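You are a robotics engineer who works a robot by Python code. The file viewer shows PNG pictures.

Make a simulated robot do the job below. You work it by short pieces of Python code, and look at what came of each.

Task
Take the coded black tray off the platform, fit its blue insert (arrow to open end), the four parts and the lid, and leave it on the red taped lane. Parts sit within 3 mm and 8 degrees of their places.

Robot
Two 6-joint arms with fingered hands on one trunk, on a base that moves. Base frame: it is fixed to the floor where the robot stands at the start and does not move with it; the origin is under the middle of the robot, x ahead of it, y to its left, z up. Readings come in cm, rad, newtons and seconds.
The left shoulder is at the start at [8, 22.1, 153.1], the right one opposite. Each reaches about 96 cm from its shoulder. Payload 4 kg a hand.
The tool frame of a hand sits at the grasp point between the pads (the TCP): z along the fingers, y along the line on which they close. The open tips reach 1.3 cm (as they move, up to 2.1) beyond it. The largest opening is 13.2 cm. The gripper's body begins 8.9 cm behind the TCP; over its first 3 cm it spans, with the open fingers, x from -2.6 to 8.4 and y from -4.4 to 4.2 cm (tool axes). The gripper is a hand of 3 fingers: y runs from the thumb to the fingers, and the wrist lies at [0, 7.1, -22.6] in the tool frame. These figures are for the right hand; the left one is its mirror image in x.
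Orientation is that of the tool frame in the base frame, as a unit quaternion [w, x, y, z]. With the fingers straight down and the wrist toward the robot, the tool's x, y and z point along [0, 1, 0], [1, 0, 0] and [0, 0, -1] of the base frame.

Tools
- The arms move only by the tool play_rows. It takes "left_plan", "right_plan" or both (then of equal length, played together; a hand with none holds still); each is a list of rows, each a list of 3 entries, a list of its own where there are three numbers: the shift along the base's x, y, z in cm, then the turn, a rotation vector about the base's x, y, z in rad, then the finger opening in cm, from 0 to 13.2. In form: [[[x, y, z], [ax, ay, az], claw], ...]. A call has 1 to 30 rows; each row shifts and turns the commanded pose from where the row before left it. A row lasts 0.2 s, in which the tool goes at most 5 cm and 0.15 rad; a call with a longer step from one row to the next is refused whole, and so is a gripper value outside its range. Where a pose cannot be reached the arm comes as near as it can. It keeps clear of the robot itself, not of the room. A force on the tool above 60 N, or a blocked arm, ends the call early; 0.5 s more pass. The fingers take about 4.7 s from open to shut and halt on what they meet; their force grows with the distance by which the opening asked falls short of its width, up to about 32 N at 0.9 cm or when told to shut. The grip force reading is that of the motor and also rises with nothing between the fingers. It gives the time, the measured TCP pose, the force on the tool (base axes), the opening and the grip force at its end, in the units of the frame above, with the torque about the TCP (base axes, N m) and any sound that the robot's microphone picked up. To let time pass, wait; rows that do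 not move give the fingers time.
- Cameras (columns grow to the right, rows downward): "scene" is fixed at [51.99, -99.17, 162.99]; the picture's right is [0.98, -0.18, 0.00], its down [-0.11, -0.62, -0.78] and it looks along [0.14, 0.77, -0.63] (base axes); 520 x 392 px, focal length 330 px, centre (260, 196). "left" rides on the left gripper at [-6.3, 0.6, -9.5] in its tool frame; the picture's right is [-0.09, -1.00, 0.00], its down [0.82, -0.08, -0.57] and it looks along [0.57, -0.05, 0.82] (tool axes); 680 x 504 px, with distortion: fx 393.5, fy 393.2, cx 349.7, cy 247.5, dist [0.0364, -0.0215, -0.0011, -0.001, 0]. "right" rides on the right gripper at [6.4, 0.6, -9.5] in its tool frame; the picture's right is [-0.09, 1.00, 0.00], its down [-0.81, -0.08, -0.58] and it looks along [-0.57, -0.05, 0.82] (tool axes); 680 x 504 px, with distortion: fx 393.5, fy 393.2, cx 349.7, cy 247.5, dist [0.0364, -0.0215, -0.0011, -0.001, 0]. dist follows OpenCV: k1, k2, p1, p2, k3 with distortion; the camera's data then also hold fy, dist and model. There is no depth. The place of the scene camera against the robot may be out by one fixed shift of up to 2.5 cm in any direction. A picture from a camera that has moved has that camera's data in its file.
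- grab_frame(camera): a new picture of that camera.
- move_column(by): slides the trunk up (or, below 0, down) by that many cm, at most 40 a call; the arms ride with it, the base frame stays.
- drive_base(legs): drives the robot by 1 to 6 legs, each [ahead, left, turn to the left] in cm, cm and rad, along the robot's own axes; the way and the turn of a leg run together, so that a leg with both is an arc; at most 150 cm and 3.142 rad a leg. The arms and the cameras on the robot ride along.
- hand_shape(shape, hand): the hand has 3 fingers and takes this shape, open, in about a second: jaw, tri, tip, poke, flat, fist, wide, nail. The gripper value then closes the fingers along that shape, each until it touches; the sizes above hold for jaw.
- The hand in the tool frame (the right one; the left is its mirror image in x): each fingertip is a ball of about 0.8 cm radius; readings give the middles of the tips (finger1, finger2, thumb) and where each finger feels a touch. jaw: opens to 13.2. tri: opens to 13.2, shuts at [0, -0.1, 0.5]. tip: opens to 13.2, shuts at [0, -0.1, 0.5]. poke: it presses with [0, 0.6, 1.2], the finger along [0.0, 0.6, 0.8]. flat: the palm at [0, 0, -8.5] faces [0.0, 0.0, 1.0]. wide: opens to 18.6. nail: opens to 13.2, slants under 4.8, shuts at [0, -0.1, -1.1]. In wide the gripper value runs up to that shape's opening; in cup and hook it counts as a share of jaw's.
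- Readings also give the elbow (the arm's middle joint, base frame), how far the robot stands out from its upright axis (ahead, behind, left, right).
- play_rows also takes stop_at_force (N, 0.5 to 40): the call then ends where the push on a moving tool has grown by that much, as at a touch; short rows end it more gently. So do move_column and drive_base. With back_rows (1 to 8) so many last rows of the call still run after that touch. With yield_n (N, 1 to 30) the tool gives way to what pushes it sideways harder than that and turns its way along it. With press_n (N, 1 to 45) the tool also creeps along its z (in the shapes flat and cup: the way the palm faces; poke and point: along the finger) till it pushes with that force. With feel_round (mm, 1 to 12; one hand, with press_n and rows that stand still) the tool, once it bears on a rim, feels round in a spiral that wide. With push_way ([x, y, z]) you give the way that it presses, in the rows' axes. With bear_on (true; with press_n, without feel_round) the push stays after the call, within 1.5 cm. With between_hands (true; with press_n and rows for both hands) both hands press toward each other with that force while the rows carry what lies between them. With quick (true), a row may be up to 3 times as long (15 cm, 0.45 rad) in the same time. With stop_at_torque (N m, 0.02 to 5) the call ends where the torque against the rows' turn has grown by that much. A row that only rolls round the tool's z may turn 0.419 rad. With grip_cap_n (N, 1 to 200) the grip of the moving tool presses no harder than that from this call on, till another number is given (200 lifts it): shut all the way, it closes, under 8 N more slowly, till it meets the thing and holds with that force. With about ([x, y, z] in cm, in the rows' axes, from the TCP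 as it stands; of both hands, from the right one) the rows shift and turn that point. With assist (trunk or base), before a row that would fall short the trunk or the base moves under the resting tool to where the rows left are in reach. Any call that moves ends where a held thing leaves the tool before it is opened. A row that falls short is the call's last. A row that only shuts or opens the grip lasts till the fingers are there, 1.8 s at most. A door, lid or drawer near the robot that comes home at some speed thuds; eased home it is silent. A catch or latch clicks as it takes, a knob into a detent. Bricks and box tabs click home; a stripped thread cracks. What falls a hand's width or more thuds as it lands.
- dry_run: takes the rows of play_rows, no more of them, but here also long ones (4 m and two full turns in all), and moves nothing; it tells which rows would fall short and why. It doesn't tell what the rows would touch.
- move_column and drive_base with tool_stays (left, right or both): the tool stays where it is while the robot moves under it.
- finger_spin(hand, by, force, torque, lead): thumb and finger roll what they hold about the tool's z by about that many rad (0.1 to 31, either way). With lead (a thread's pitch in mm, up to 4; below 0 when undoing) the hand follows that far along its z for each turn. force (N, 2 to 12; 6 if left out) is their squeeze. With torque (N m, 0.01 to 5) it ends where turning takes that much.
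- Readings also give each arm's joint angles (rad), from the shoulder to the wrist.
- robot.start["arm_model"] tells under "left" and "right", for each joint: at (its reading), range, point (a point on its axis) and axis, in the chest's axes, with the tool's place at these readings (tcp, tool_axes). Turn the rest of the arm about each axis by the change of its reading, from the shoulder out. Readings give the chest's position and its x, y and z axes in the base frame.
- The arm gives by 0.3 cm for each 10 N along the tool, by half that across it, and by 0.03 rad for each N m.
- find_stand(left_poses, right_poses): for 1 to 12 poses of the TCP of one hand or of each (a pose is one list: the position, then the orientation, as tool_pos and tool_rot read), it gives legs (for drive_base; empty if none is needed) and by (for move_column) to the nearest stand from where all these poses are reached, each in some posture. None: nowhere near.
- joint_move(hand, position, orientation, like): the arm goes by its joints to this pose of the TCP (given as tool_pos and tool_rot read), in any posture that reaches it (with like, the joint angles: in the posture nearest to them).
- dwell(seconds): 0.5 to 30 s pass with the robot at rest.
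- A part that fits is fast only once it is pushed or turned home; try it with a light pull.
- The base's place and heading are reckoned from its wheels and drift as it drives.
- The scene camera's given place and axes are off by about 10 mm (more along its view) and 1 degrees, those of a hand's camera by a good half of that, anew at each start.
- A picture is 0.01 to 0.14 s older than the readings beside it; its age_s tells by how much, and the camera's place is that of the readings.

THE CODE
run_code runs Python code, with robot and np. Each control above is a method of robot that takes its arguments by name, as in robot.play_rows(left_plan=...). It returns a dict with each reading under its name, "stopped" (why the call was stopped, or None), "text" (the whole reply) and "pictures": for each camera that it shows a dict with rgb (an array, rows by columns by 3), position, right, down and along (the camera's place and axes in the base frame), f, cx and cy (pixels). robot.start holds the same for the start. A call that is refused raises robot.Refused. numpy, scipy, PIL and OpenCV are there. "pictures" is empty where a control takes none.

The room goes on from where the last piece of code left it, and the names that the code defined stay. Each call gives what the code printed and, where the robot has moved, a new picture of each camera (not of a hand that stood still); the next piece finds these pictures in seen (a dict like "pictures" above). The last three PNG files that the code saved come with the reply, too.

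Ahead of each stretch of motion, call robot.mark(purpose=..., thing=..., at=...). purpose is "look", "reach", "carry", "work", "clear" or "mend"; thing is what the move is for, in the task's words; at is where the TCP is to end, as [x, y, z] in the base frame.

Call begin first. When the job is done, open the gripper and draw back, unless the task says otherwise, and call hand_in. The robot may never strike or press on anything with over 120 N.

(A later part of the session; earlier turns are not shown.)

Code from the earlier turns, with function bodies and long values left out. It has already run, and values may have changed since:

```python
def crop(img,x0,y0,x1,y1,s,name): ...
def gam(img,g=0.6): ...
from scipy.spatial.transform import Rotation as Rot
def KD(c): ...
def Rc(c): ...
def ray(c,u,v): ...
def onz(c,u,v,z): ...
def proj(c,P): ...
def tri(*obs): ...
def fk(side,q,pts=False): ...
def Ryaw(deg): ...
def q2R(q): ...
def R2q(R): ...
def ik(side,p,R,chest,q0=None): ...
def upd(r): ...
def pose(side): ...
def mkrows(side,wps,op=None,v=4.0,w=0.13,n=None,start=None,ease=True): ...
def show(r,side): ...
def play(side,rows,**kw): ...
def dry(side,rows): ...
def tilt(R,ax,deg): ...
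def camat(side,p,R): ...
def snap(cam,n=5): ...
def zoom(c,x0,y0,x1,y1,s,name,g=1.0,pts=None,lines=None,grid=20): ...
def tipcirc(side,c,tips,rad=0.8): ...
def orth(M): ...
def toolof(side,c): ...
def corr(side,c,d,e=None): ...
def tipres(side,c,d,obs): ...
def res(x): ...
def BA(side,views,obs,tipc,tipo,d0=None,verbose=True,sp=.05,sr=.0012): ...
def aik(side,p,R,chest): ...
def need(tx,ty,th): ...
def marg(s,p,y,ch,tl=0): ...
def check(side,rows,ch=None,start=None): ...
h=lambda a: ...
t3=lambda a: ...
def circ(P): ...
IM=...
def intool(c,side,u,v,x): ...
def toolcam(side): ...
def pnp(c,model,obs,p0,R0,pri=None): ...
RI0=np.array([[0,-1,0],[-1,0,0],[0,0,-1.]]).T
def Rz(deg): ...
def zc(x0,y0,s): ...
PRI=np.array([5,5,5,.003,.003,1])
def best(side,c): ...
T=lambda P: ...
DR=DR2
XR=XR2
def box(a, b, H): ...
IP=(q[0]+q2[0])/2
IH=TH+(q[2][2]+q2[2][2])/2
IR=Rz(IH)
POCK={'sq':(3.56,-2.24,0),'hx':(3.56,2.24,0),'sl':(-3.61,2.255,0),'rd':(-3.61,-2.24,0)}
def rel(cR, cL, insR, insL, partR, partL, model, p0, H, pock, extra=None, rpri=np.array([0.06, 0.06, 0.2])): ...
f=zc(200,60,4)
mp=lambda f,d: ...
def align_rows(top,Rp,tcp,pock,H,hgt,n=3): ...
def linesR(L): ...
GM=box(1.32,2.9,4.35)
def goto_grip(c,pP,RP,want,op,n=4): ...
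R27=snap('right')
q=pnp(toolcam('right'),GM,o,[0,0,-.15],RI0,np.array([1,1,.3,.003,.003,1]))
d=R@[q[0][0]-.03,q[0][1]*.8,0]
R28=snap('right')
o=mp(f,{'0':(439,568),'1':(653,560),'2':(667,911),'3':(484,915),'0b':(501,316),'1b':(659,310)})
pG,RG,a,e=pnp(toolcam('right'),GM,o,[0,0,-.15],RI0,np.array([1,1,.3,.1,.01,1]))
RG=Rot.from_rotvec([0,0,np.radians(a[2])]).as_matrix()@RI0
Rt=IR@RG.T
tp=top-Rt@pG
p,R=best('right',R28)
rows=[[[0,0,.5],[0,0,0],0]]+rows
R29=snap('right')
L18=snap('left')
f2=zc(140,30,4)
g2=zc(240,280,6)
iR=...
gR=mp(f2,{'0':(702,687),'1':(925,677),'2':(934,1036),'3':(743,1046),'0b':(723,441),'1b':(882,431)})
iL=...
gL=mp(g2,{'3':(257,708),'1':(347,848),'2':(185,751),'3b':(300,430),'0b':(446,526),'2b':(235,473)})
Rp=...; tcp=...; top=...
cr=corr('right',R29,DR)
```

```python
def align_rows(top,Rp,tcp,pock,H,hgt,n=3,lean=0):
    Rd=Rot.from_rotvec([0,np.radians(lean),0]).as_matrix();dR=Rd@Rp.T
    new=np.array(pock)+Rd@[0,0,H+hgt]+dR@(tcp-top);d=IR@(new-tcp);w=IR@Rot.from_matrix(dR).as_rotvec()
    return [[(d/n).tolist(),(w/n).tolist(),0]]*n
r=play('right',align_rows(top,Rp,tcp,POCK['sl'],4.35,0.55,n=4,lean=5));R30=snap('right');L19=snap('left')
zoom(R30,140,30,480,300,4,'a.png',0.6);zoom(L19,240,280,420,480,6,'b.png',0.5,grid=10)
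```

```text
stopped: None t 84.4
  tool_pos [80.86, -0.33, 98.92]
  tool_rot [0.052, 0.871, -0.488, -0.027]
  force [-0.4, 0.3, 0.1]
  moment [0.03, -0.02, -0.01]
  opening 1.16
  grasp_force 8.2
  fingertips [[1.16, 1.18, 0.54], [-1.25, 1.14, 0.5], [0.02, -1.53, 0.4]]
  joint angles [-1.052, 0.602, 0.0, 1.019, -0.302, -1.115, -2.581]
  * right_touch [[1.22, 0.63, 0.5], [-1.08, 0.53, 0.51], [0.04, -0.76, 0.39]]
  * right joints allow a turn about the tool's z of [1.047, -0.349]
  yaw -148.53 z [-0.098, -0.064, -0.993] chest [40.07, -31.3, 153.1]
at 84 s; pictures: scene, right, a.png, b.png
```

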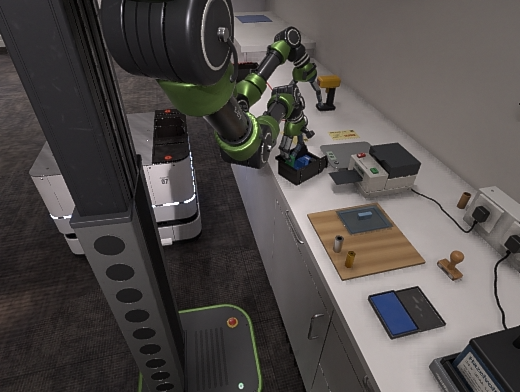

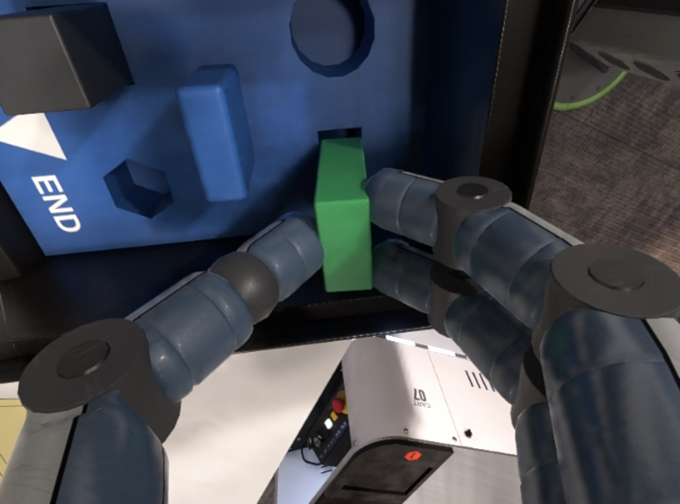

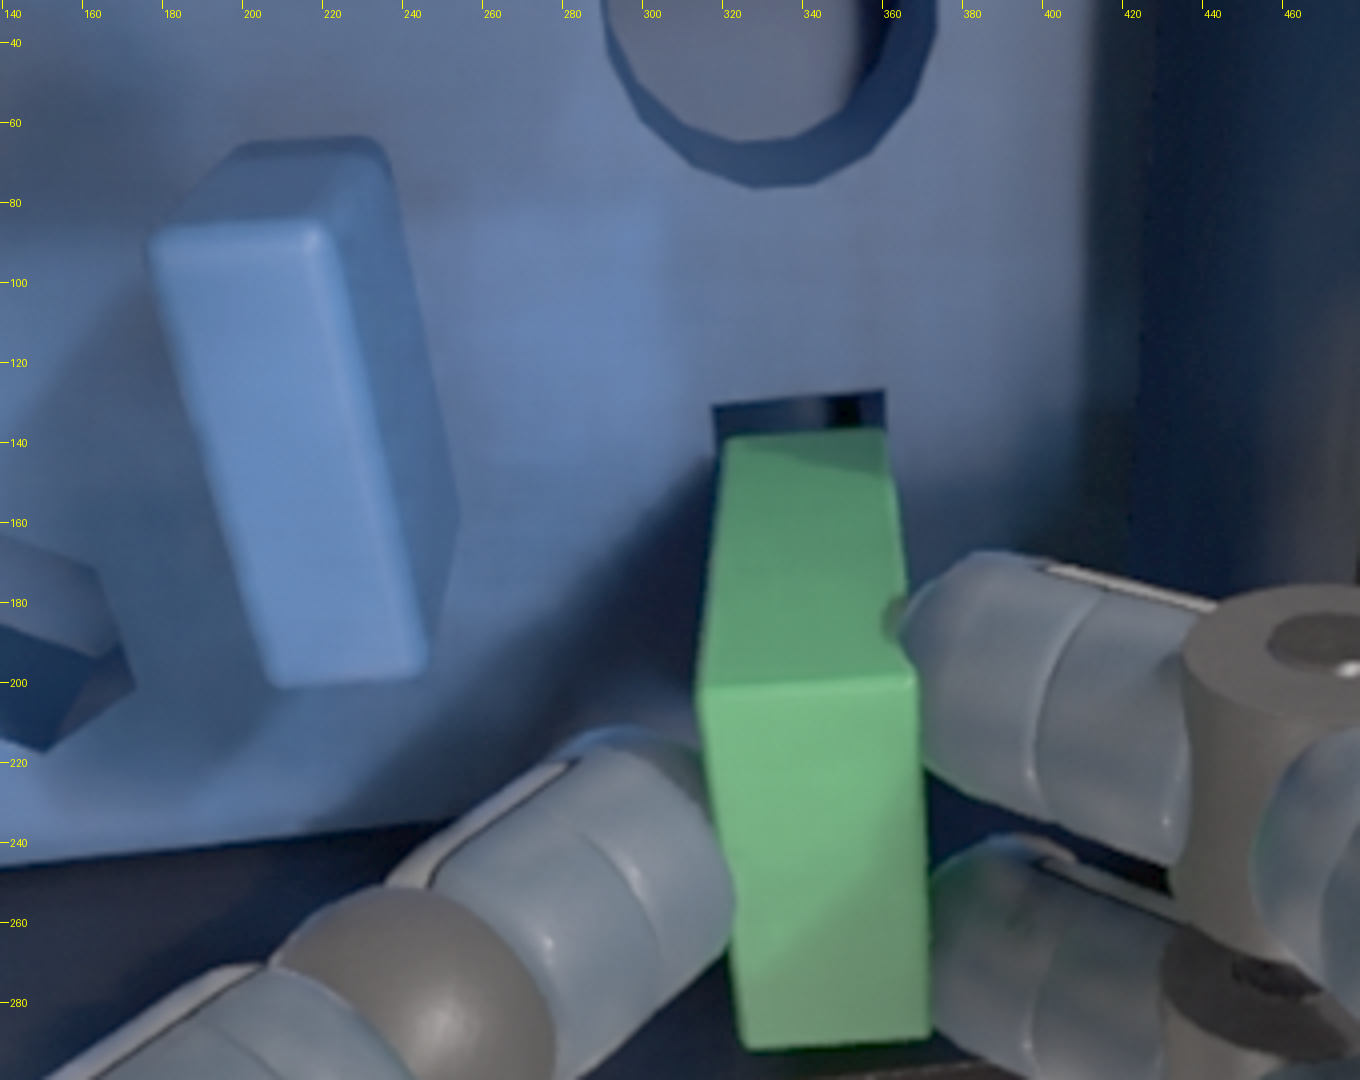

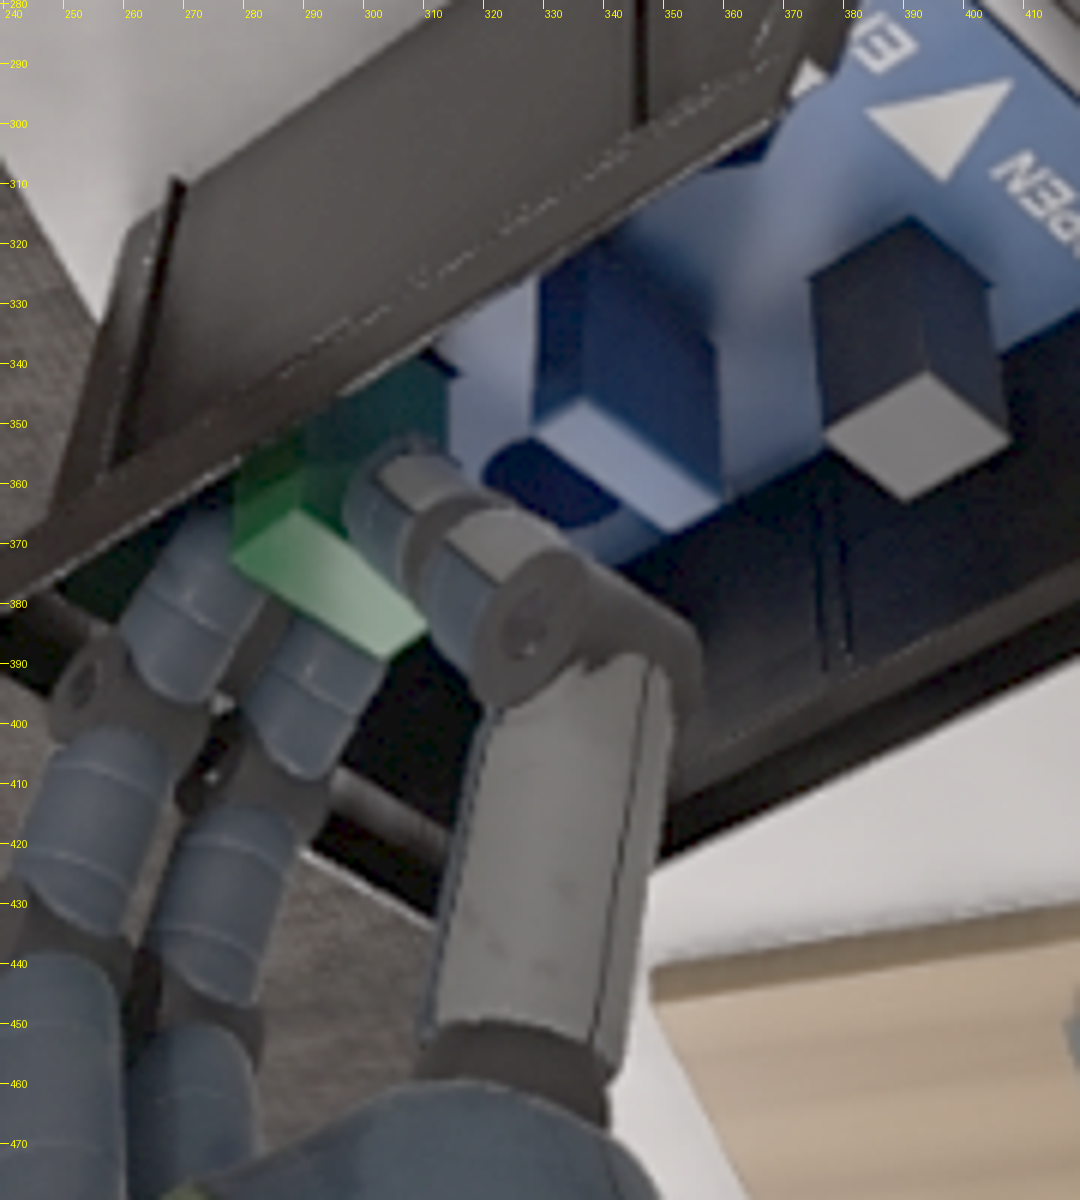

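```python
iR=mp(f2,dict(hx1=(97,568),hx2=(137,690),hx3=(45,753),sl0=(711,405),sl1=(886,388)));iR.update(arr2=(66.5,159),arr1=(44,112.5),hx5=(103.5,178.5))
gR=mp(f2,{'0':(695,690),'1':(918,680),'2':(930,1039),'3':(741,1051),'0b':(727,437),'1b':(886,428)})
iL=mp(g2,dict(arr0=(1015,78),arr1=(944,183),arr2=(865,112),sq0=(993,284),sq3=(911,215),sq2=(807,278),sl0=(462,371)))
gL=mp(g2,{'3':(297,507),'1':(381,663),'2':(228,549),'0b':(449,387)})
top,Rp,tcp=rel(R30,L19,iR,iL,gR,gL,GM,np.array(POCK['sl'])+[0.4,0,4.9],4.35,POCK['sl'],linesR([(f2((20,866)),1,4.515),(f2((420,823)),1,4.515),(f2((1148,200)),0,-6.56),(f2((1132,500)),0,-6.56)]),rpri=np.array([.06,.2,.2]))
ax=Rp[:,2];foot=top-4.35*ax;hit=foot-ax*(foot[2]+0.3)/ax[2]-POCK['sl'];print('axis at 3 mm depth',hit)
d=IR@[-hit[0],-hit[1],0];L=foot[2]+0.8
if np.linalg.norm(d)<0.3:
    rows=[[(d-IR@ax*0.05).tolist(),[0,0,0],0]]+[[(-IR@ax*(L-.05)/8).tolist(),[0,0,0],0]]*8
    r=play('right',rows,stop_at_force=2.5);R31=snap('right');L20=snap('left')
    zoom(R31,200,30,540,300,4,'a.png',0.6);zoom(L20,240,280,420,480,6,'b.png',0.5,grid=10)
```

```text
cost 227.8 69 eR [-0.19 -0.13  0.1 ] eL [0.   0.03 0.31]
top-pocket [0.4  0.09 4.91] bottom-pocket [-0.    0.02  0.58] rot [-0.88  5.35 -0.58]
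tcp [-3.56  2.47  4.7 ]
axis at 3 mm depth [-0.09  0.01 -0.3 ]
stopped: None t 86.6
  tool_pos [80.99, -0.34, 97.34]
  tool_rot [0.052, 0.871, -0.488, -0.026]
  force [0.8, 0.8, 0.5]
  moment [-0.01, -0.01, 0.01]
  opening 1.16
  grasp_force 8.0
  fingertips [[1.16, 1.18, 0.54], [-1.25, 1.14, 0.5], [0.02, -1.53, 0.4]]
  joint angles [-1.052, 0.606, 0.0, 0.97, -0.309, -1.072, -2.564]
  * right_touch [[1.18, 0.58, 0.49], [-1.08, 0.53, 0.44], [-0.07, -0.73, 0.4]]
  * right joints allow a turn about the tool's z of [0.873, -0.349]
  yaw -148.54 z [-0.096, -0.065, -0.993] chest [40.06, -31.33, 153.1]
at 87 s; pictures: scene, right, a.png, b.png
```

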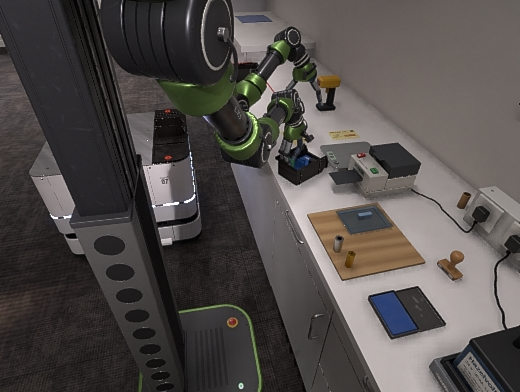

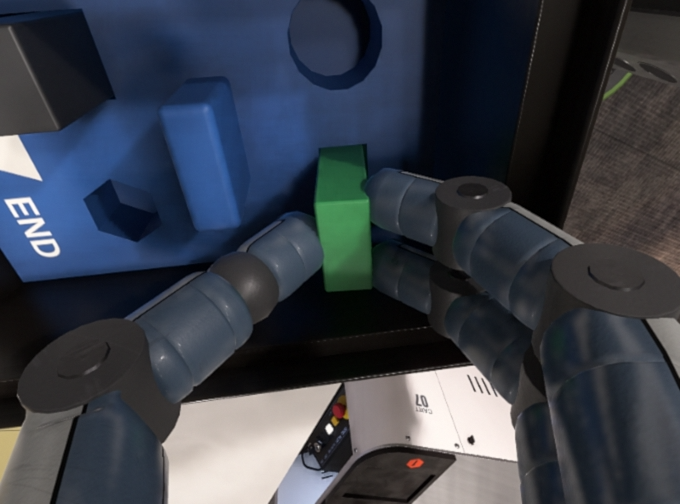

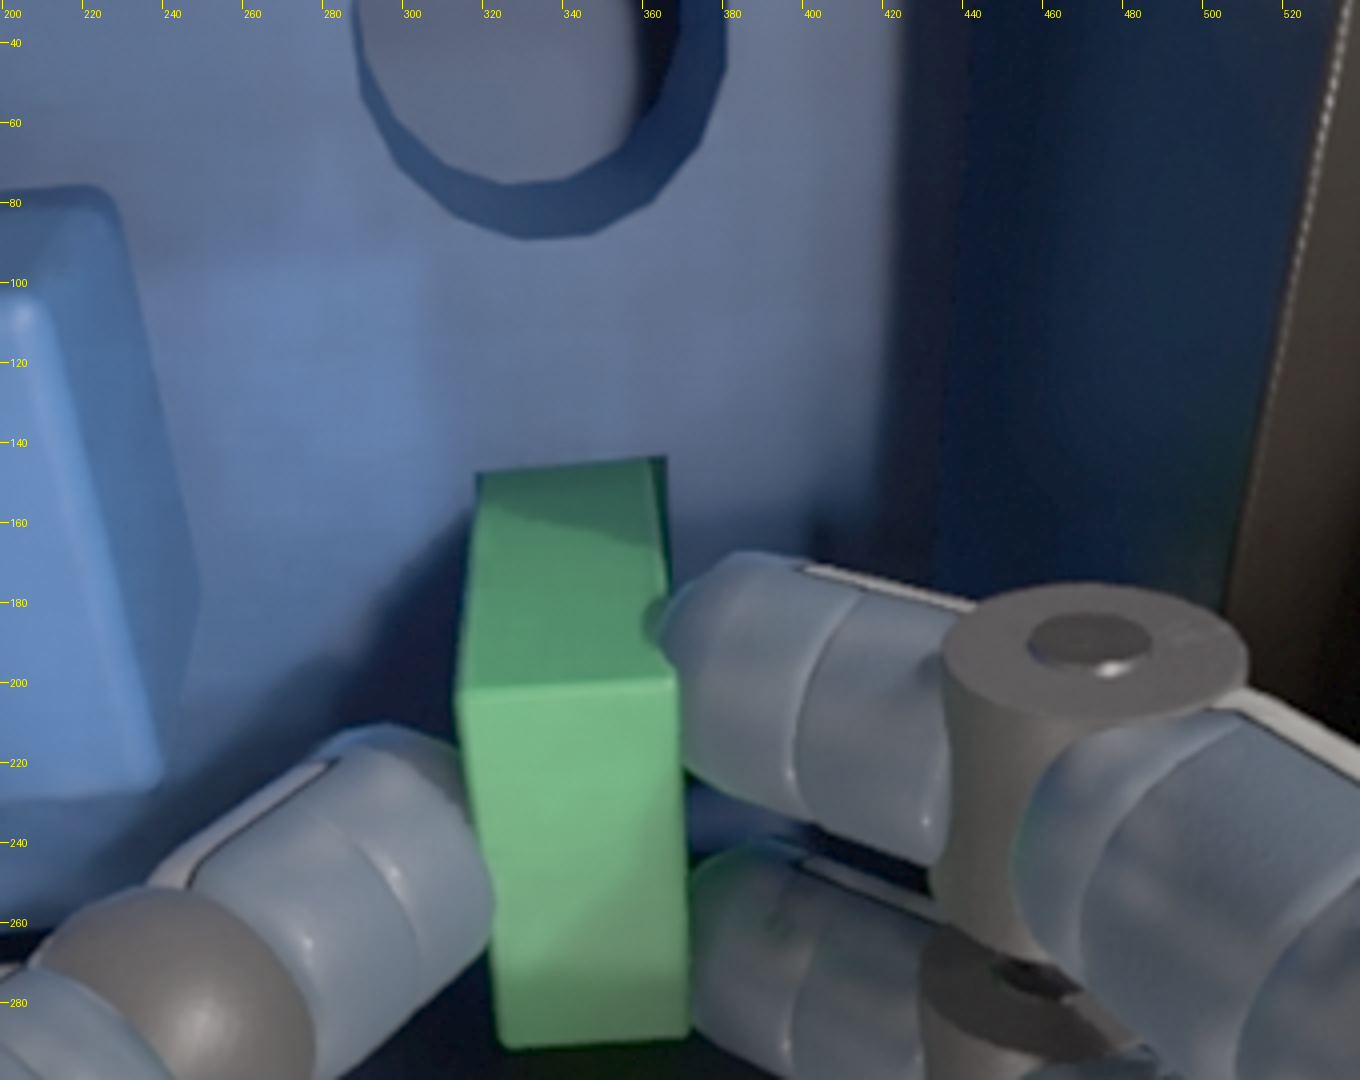

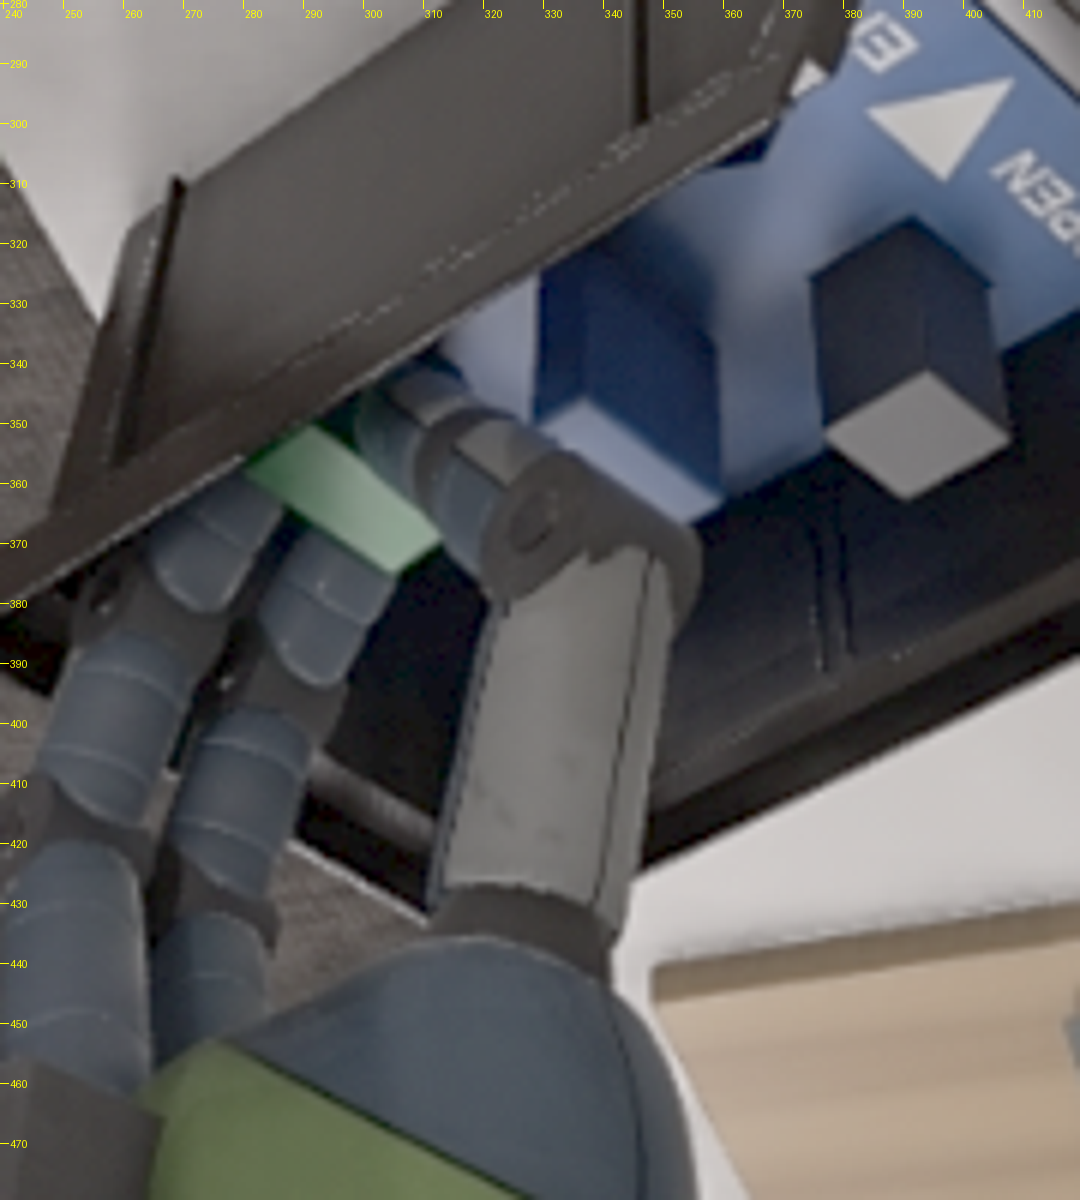

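```python
robot.mark(purpose='clear',thing='green part',at=[82,-1.5,102.5])
w=(IR@[0,-np.radians(6.5)/2,0]).tolist()
r=play('right',[[[0,0,0.08],[0,0,0],1.9],[[0,0,0.15],[0,0,0],1.9],[[0,0,0.3],[0,0,0],1.9],[[0.1,0,0.9],[0,0,0],1.9],[[0.4,-0.2,1.8],w,4.4],[[0.8,-0.9,1.9],w,4.4]])
R32=snap('right');L21=snap('left')
zoom(R32,140,30,480,300,4,'a.png',0.6);zoom(L21,240,280,420,480,6,'b.png',0.5,grid=10)
```

```text
stopped: None t 89.1
  tool_pos [82.27, -1.44, 102.57]
  tool_rot [0.004, 0.873, -0.489, 0.0]
  force [-0.5, 0.1, 0.0]
  moment [0.01, -0.03, 0.02]
  opening 4.45
  grasp_force 0.1
  fingertips [[1.25, 2.89, 0.55], [-1.21, 3.0, 0.56], [-0.04, -3.14, 0.34]]
  joint angles [-1.044, 0.52, 0.0, 1.246, -0.34, -1.155, -2.613]
  * right joints allow a turn about the tool's z of [1.571, -0.175]
  yaw -148.51 z [-0.004, -0.007, -1.0] chest [40.05, -31.36, 153.1]
at 89 s; pictures: scene, right, a.png, b.png
```

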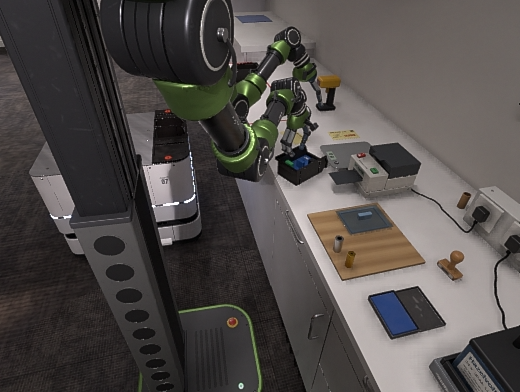

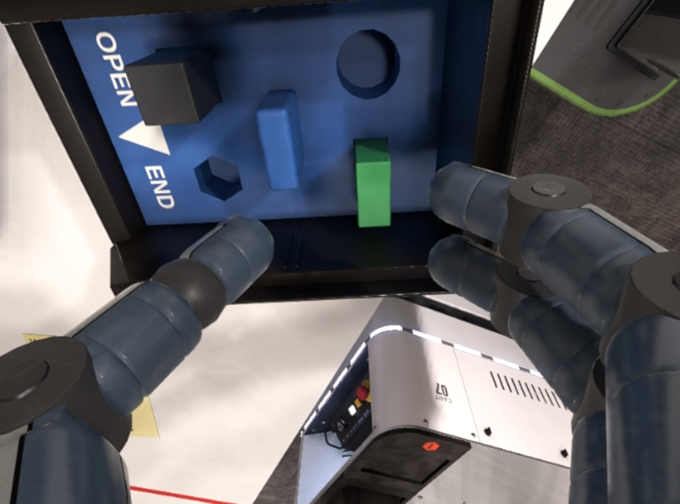

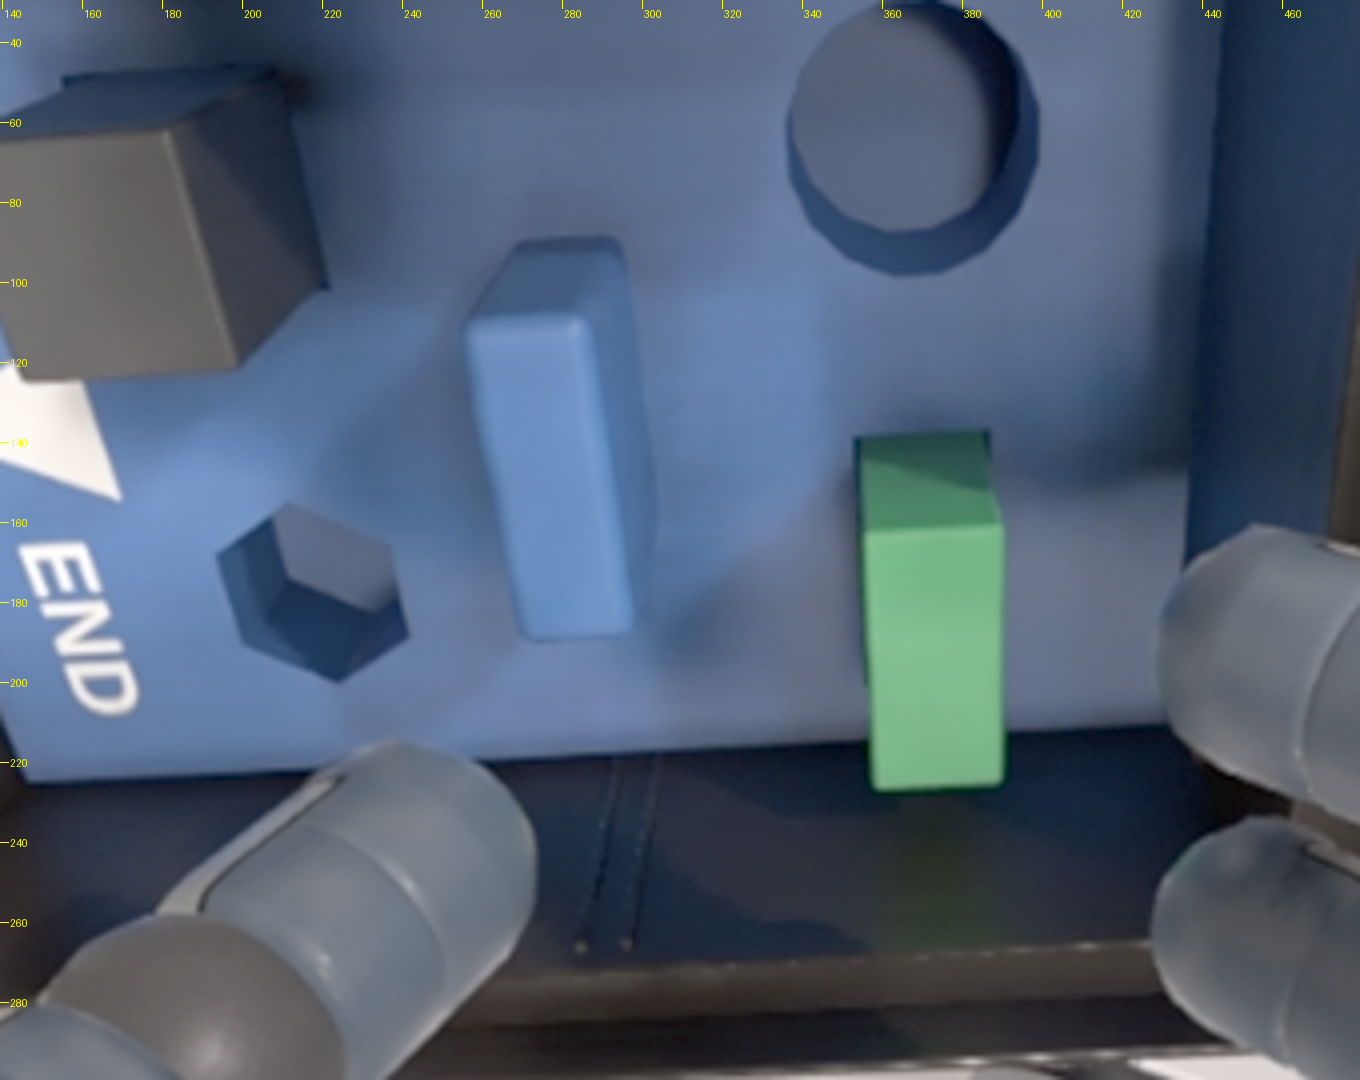

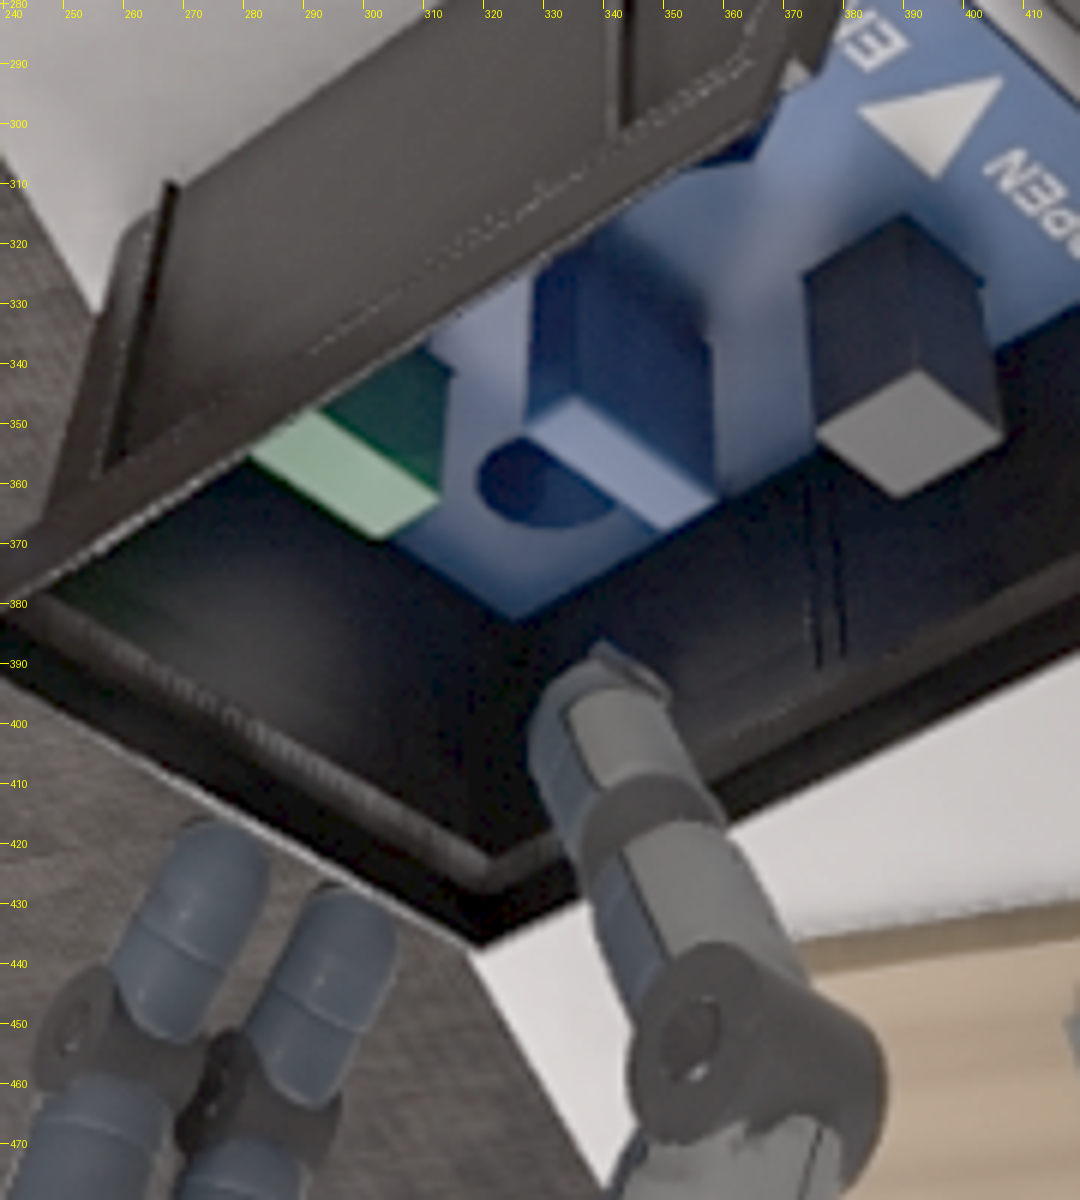

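```python
iR=mp(f2,dict(sq0=(61,77),sq1=(277,64),sq2=(332,290),arr2=(123,502),hx0=(288,501),hx1=(392,544),hx2=(411,636),hx3=(338,684),hx4=(242,645),hx5=(215,555),sl0=(852,436),sl1=(992,429),i_fl=(25,784)))
gR=mp(f2,{'0':(864,531),'1':(1004,525),'2':(1003,786),'3':(872,792)})
iL=mp(g2,dict(i_br=(515,623),arr0=(1006,74),arr1=(936,181),arr2=(856,109),sq0=(986,281),sq3=(904,212),sq2=(800,276),sl0=(456,371)))
gL=mp(g2,{'0':(440,498),'1':(378,542)})
rel(R32,L21,iR,iL,gR,gL,GM,np.array(POCK['sl'])+[0,0,2.4],4.35,POCK['sl'])
q=pnp(corr('right',R32,DR),IM,iR,IP,IR,PRI);print(q[0],q[2],q[3],IP,IH)
IP=np.r_[(q[0][:2]+IP[:2]+[-.12,0])/2,IP[2]];IH+=q[2][2];IR=Rz(IH)
sc_=XR['steel']
robot.mark(purpose='reach',thing='steel sleeve',at=[sc_[0],sc_[1],97.0])
rows=mkrows('right',[([83.6,-24,103],Ryaw(192)),([sc_[0],sc_[1],100.3],Ryaw(180))],op=4.4,v=4.2,w=0.14,start=best('right',R32));check('right',rows)
r=play('right',rows);R33=snap('right');print(toolof('right',R33)[0])
zoom(R33,200,60,540,330,4,'a.png',0.9,pts=proj(corr('right',R33,DR),[sc_]));zoom(R27,60,0,300,160,5,'b.png',0.9)
```

```text
cost 23.5 69 eR [0.12 0.08 0.12] eL [ 0.01 -0.    0.05]
top-pocket [ 0.05 -0.03  2.59] bottom-pocket [-0.05  0.24 -1.75] rot [ 3.52  1.38 -0.71]
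tcp [-2.67  0.79  8.29]
[85.01 -0.81 94.1 ] [ 0.07 -0.05  0.17] 0.5638049292763279 [85.14 -0.78 94.22] 29.99794187561165
right 11 [0.38 0.39 0.39 0.39 0.39 0.38 0.37 0.34 0.32 0.29 0.27]
stopped: None t 91.9
  tool_pos [84.41, -40.25, 100.53]
  tool_rot [-0.002, 0.709, -0.705, -0.001]
  force [-0.1, -0.5, 0.2]
  moment [-0.02, -0.01, 0.01]
  opening 4.46
  grasp_force 0.1
  fingertips [[1.17, 3.05, 0.52], [-1.21, 3.0, 0.56], [-0.04, -3.14, 0.34]]
  joint angles [-0.428, -0.134, 0.0, 2.042, -0.276, -1.26, -2.726]
  * right joints allow a turn about the tool's z of [1.222, -0.175]
  yaw -179.68 z [0.001, 0.004, -1.0] chest [40.05, -31.45, 153.04]
[ 84.39 -40.19 100.5 ]
at 92 s; pictures: scene, right, a.png, b.png
```

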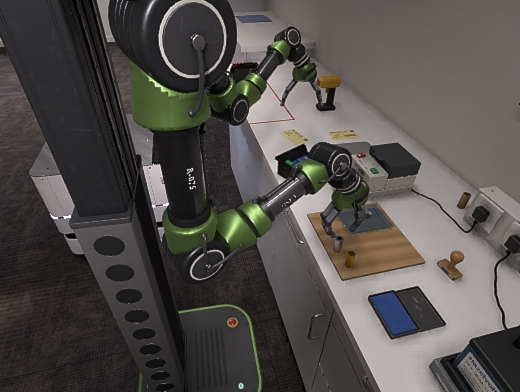

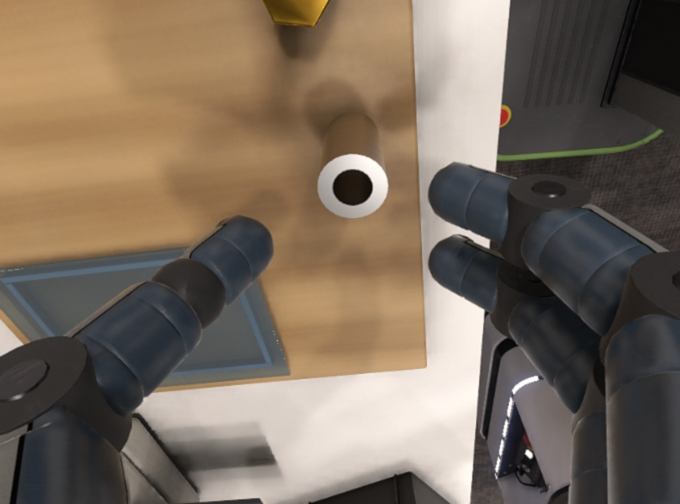

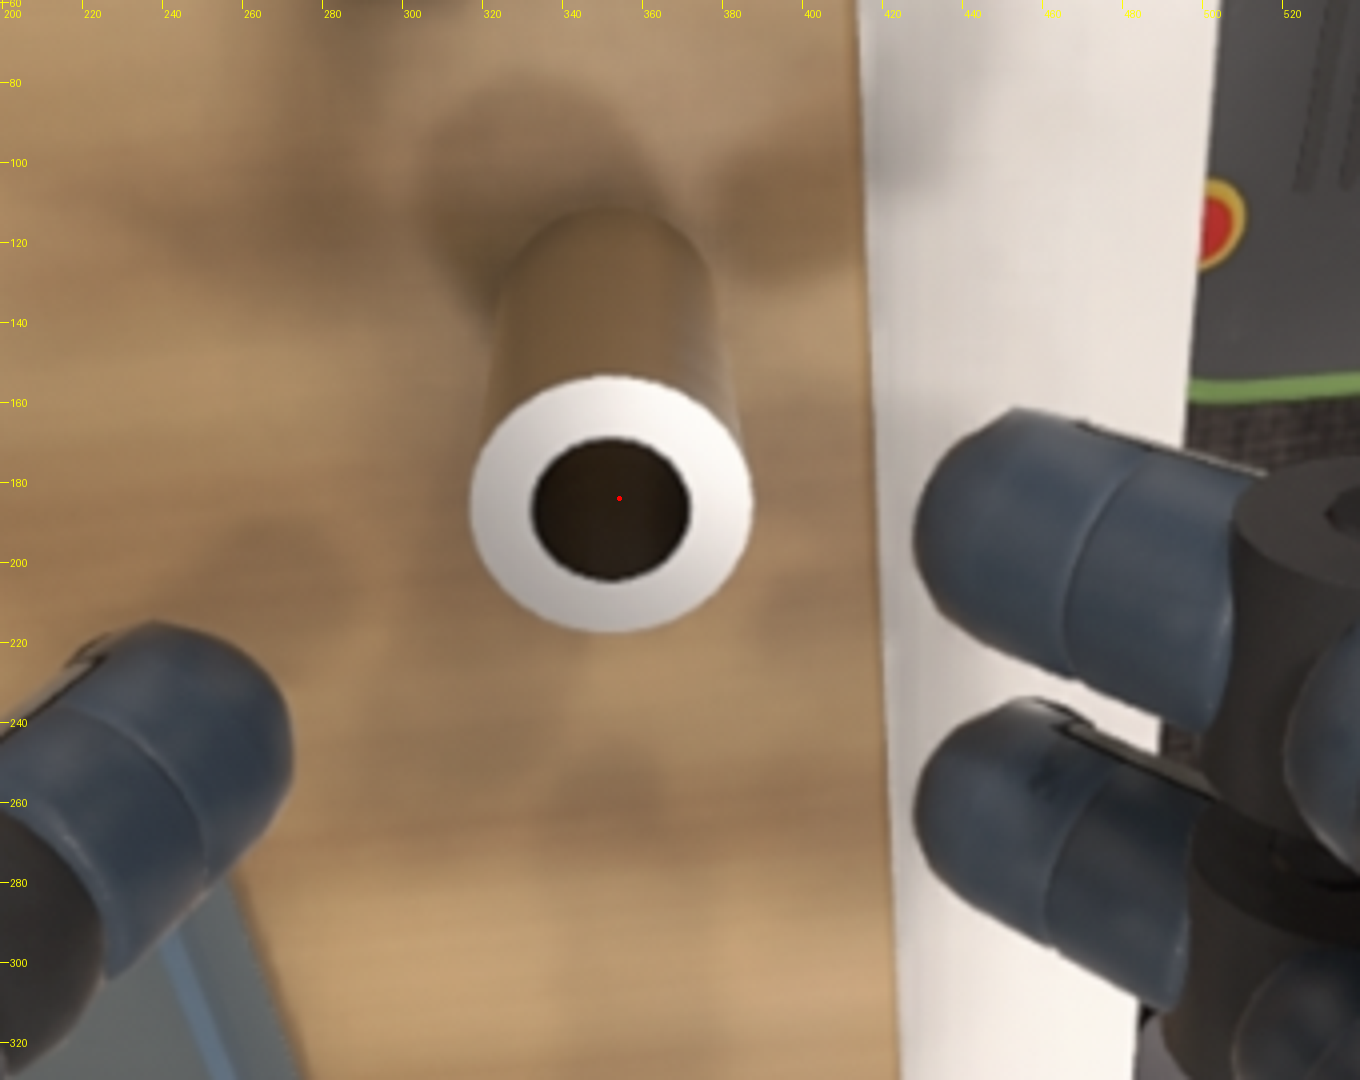

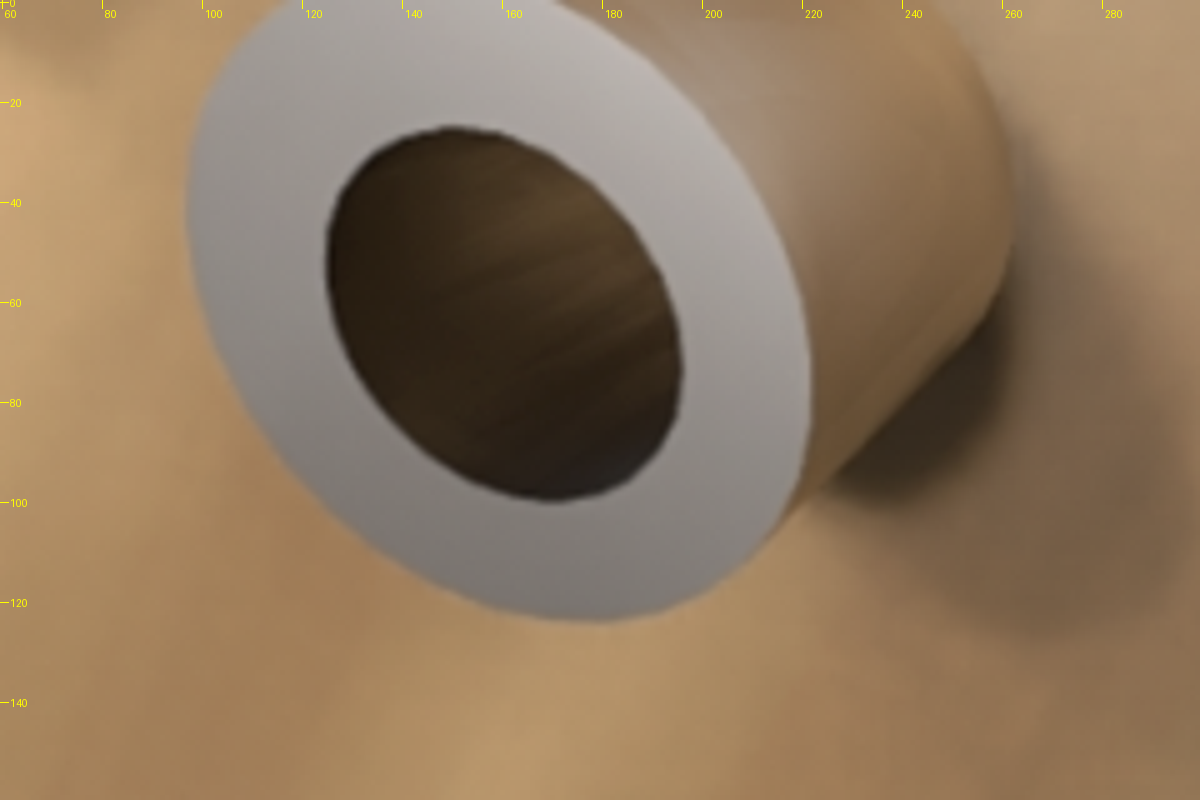

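```python
f5=zc(60,0,5)
a33=[f(a) for a in ((469,506),(611,374),(754,503),(611,633))];a27=[f5(a) for a in ((186,205),(596,623),(812,385),(285,0),(552,0))]
for z in (97.0,97.1,97.2,97.3,97.4):
    print(z,circ(np.array([onz(corr('right',R33,DR),*u,z)[:2] for u in a33])),circ(np.array([onz(corr('right',R27,DR),*u,z)[:2] for u in a27])))
cr=corr('right',R33,DR);c_,rs=circ(np.array([onz(cr,*u,97.22)[:2] for u in a33]))
o,d=ray(cr,*f((608,206)));P=c_+rs*(o[:2]-c_)/np.linalg.norm(o[:2]-c_);print('foot z',(o+d*((P-o[:2])@d[:2])/(d[:2]@d[:2])))
pt,Rt_=toolof('right',R33)
r=play('right',goto_grip(R33,Rt_.T@(np.r_[c_,97.22]-pt),Rt_.T@Rz(0),[0.03,0.15,-0.15],3.5));R34=snap('right')
ring=lambda c,r_:[np.array(c)+r_*np.array([np.cos(x),np.sin(x),0]) for x in np.linspace(0,6.2832,50)]
zoom(R34,200,60,540,330,4,'a.png',0.9,lines=[proj(toolcam('right'),ring([0.03,.15,-.15],rs))])
```

```text
97.0 (array([ 84.36, -40.21]), np.float64(1.2268985067288682)) (array([ 84.44, -40.4 ]), np.float64(1.2041413646474388))
97.1 (array([ 84.36, -40.26]), np.float64(1.2169056400603464)) (array([ 84.4 , -40.38]), np.float64(1.1903283434716567))
97.2 (array([ 84.36, -40.31]), np.float64(1.2069127733849614)) (array([ 84.35, -40.36]), np.float64(1.176515322294947))
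97.3 (array([ 84.35, -40.36]), np.float64(1.1969199067101397)) (array([ 84.31, -40.34]), np.float64(1.1627023011204052))
97.4 (array([ 84.35, -40.41]), np.float64(1.1869270400381948)) (array([ 84.27, -40.32]), np.float64(1.1488892799465262))
foot z [ 84.28 -41.53  92.72]
stopped: None t 93.1
  tool_pos [84.22, -40.53, 97.02]
  tool_rot [-0.003, -0.707, 0.708, -0.002]
  force [-0.3, -0.3, 0.3]
  moment [0.01, -0.01, 0.01]
  opening 3.66
  grasp_force 0.0
  fingertips [[1.28, 2.66, 0.47], [-1.27, 2.62, 0.43], [0.12, -2.63, 0.41]]
  joint angles [-0.428, -0.152, 0.0, 1.955, -0.298, -1.169, -2.691]
  * right joints allow a turn about the tool's z of [1.396, -0.175]
  yaw 179.92 z [-0.001, -0.007, -1.0] chest [40.05, -31.46, 153.04]
at 93 s; pictures: scene, right, a.png
```

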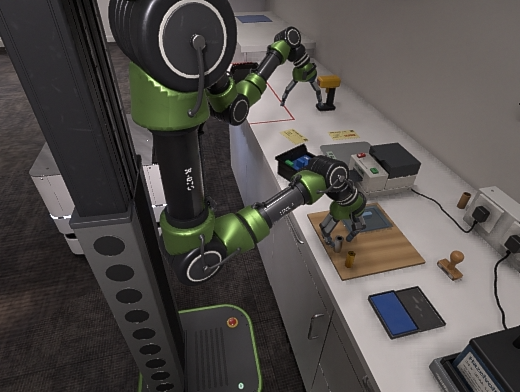

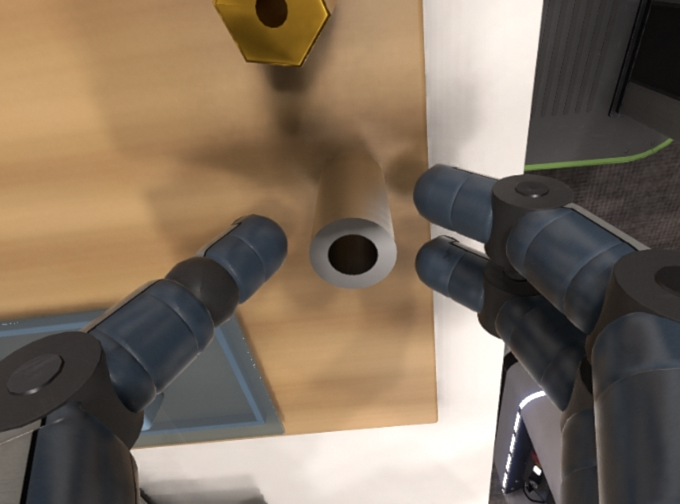

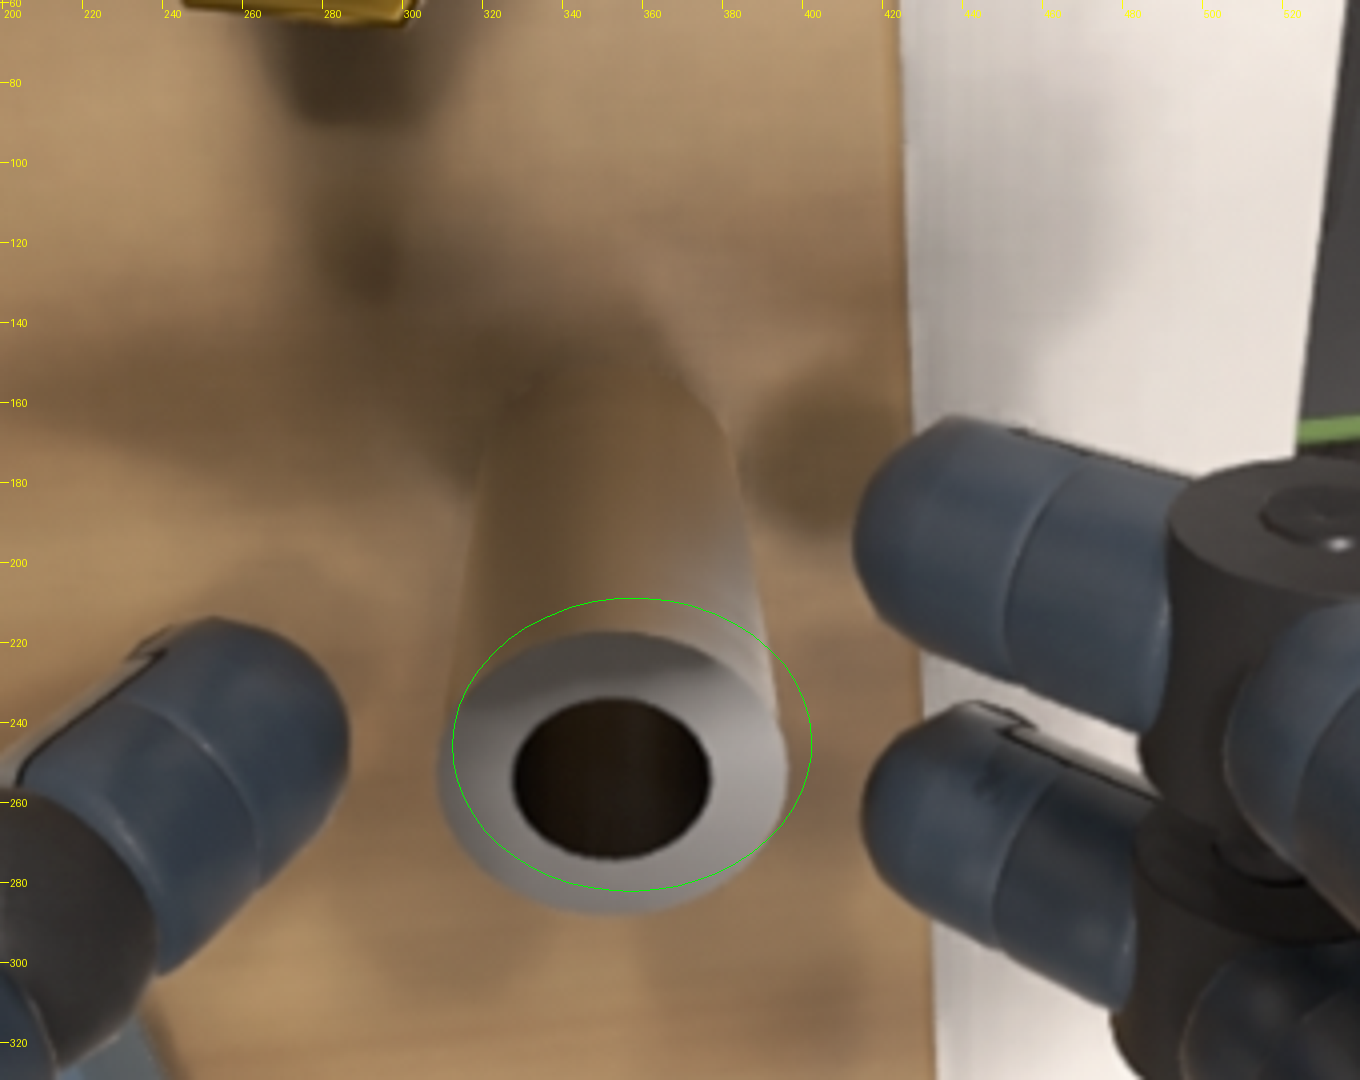

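```python
tc=toolcam('right')
a34=[f(a) for a in ((437,775),(613,631),(789,770),(613,916))]
for z in (-0.3,-0.15,0,0.15): print(z,circ(np.array([onz(tc,*u,z)[:2] for u in a34])))
c_,_=circ(np.array([onz(tc,*u,-0.15)[:2] for u in a34]))
p,R=pose('right');d=R@[(c_[0]-.03)*.8,(c_[1]-.1)*.6,0.05]
r=play('right',[[d.tolist(),[0,0,0],0],[[0,0,0],[0,0,0],0],[[0,0,0],[0,0,0],0]],grip_cap_n=10);R35=snap('right')
zoom(R35,200,60,540,330,4,'a.png',0.8)
```

```text
-0.3 (array([-0.08,  0.01]), np.float64(1.1780824588518701))
-0.15 (array([-0.2,  0. ]), np.float64(1.1989040564436595))
0 (array([-0.31, -0.  ]), np.float64(1.2197256540354493))
0.15 (array([-0.42, -0.01]), np.float64(1.2405472516272391))
stopped: None t 95.0
  tool_pos [84.44, -40.36, 96.89]
  tool_rot [-0.003, -0.707, 0.708, -0.002]
  force [0.5, -1.1, 0.7]
  moment [-0.02, 0.04, 0.01]
  opening 1.89
  grasp_force 10.0
  fingertips [[1.19, 1.64, 0.47], [-1.24, 1.66, 0.55], [0.01, -1.57, 0.24]]
  joint angles [-0.433, -0.147, 0.0, 1.946, -0.304, -1.168, -2.684]
  * left_mean force [-0.01, -0.07, -0.1]
  * right_mean force [0.07, -0.11, 0.32]
  * right_touch [[0.83, 1.12, 0.58], [-0.77, 1.01, 0.51], [-0.12, -1.03, 0.21]]
  * right joints allow a turn about the tool's z of [1.396, -0.175]
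  yaw 179.92 z [-0.001, -0.007, -1.0] chest [40.04, -31.46, 153.04]
at 95 s; pictures: scene, right, a.png
```

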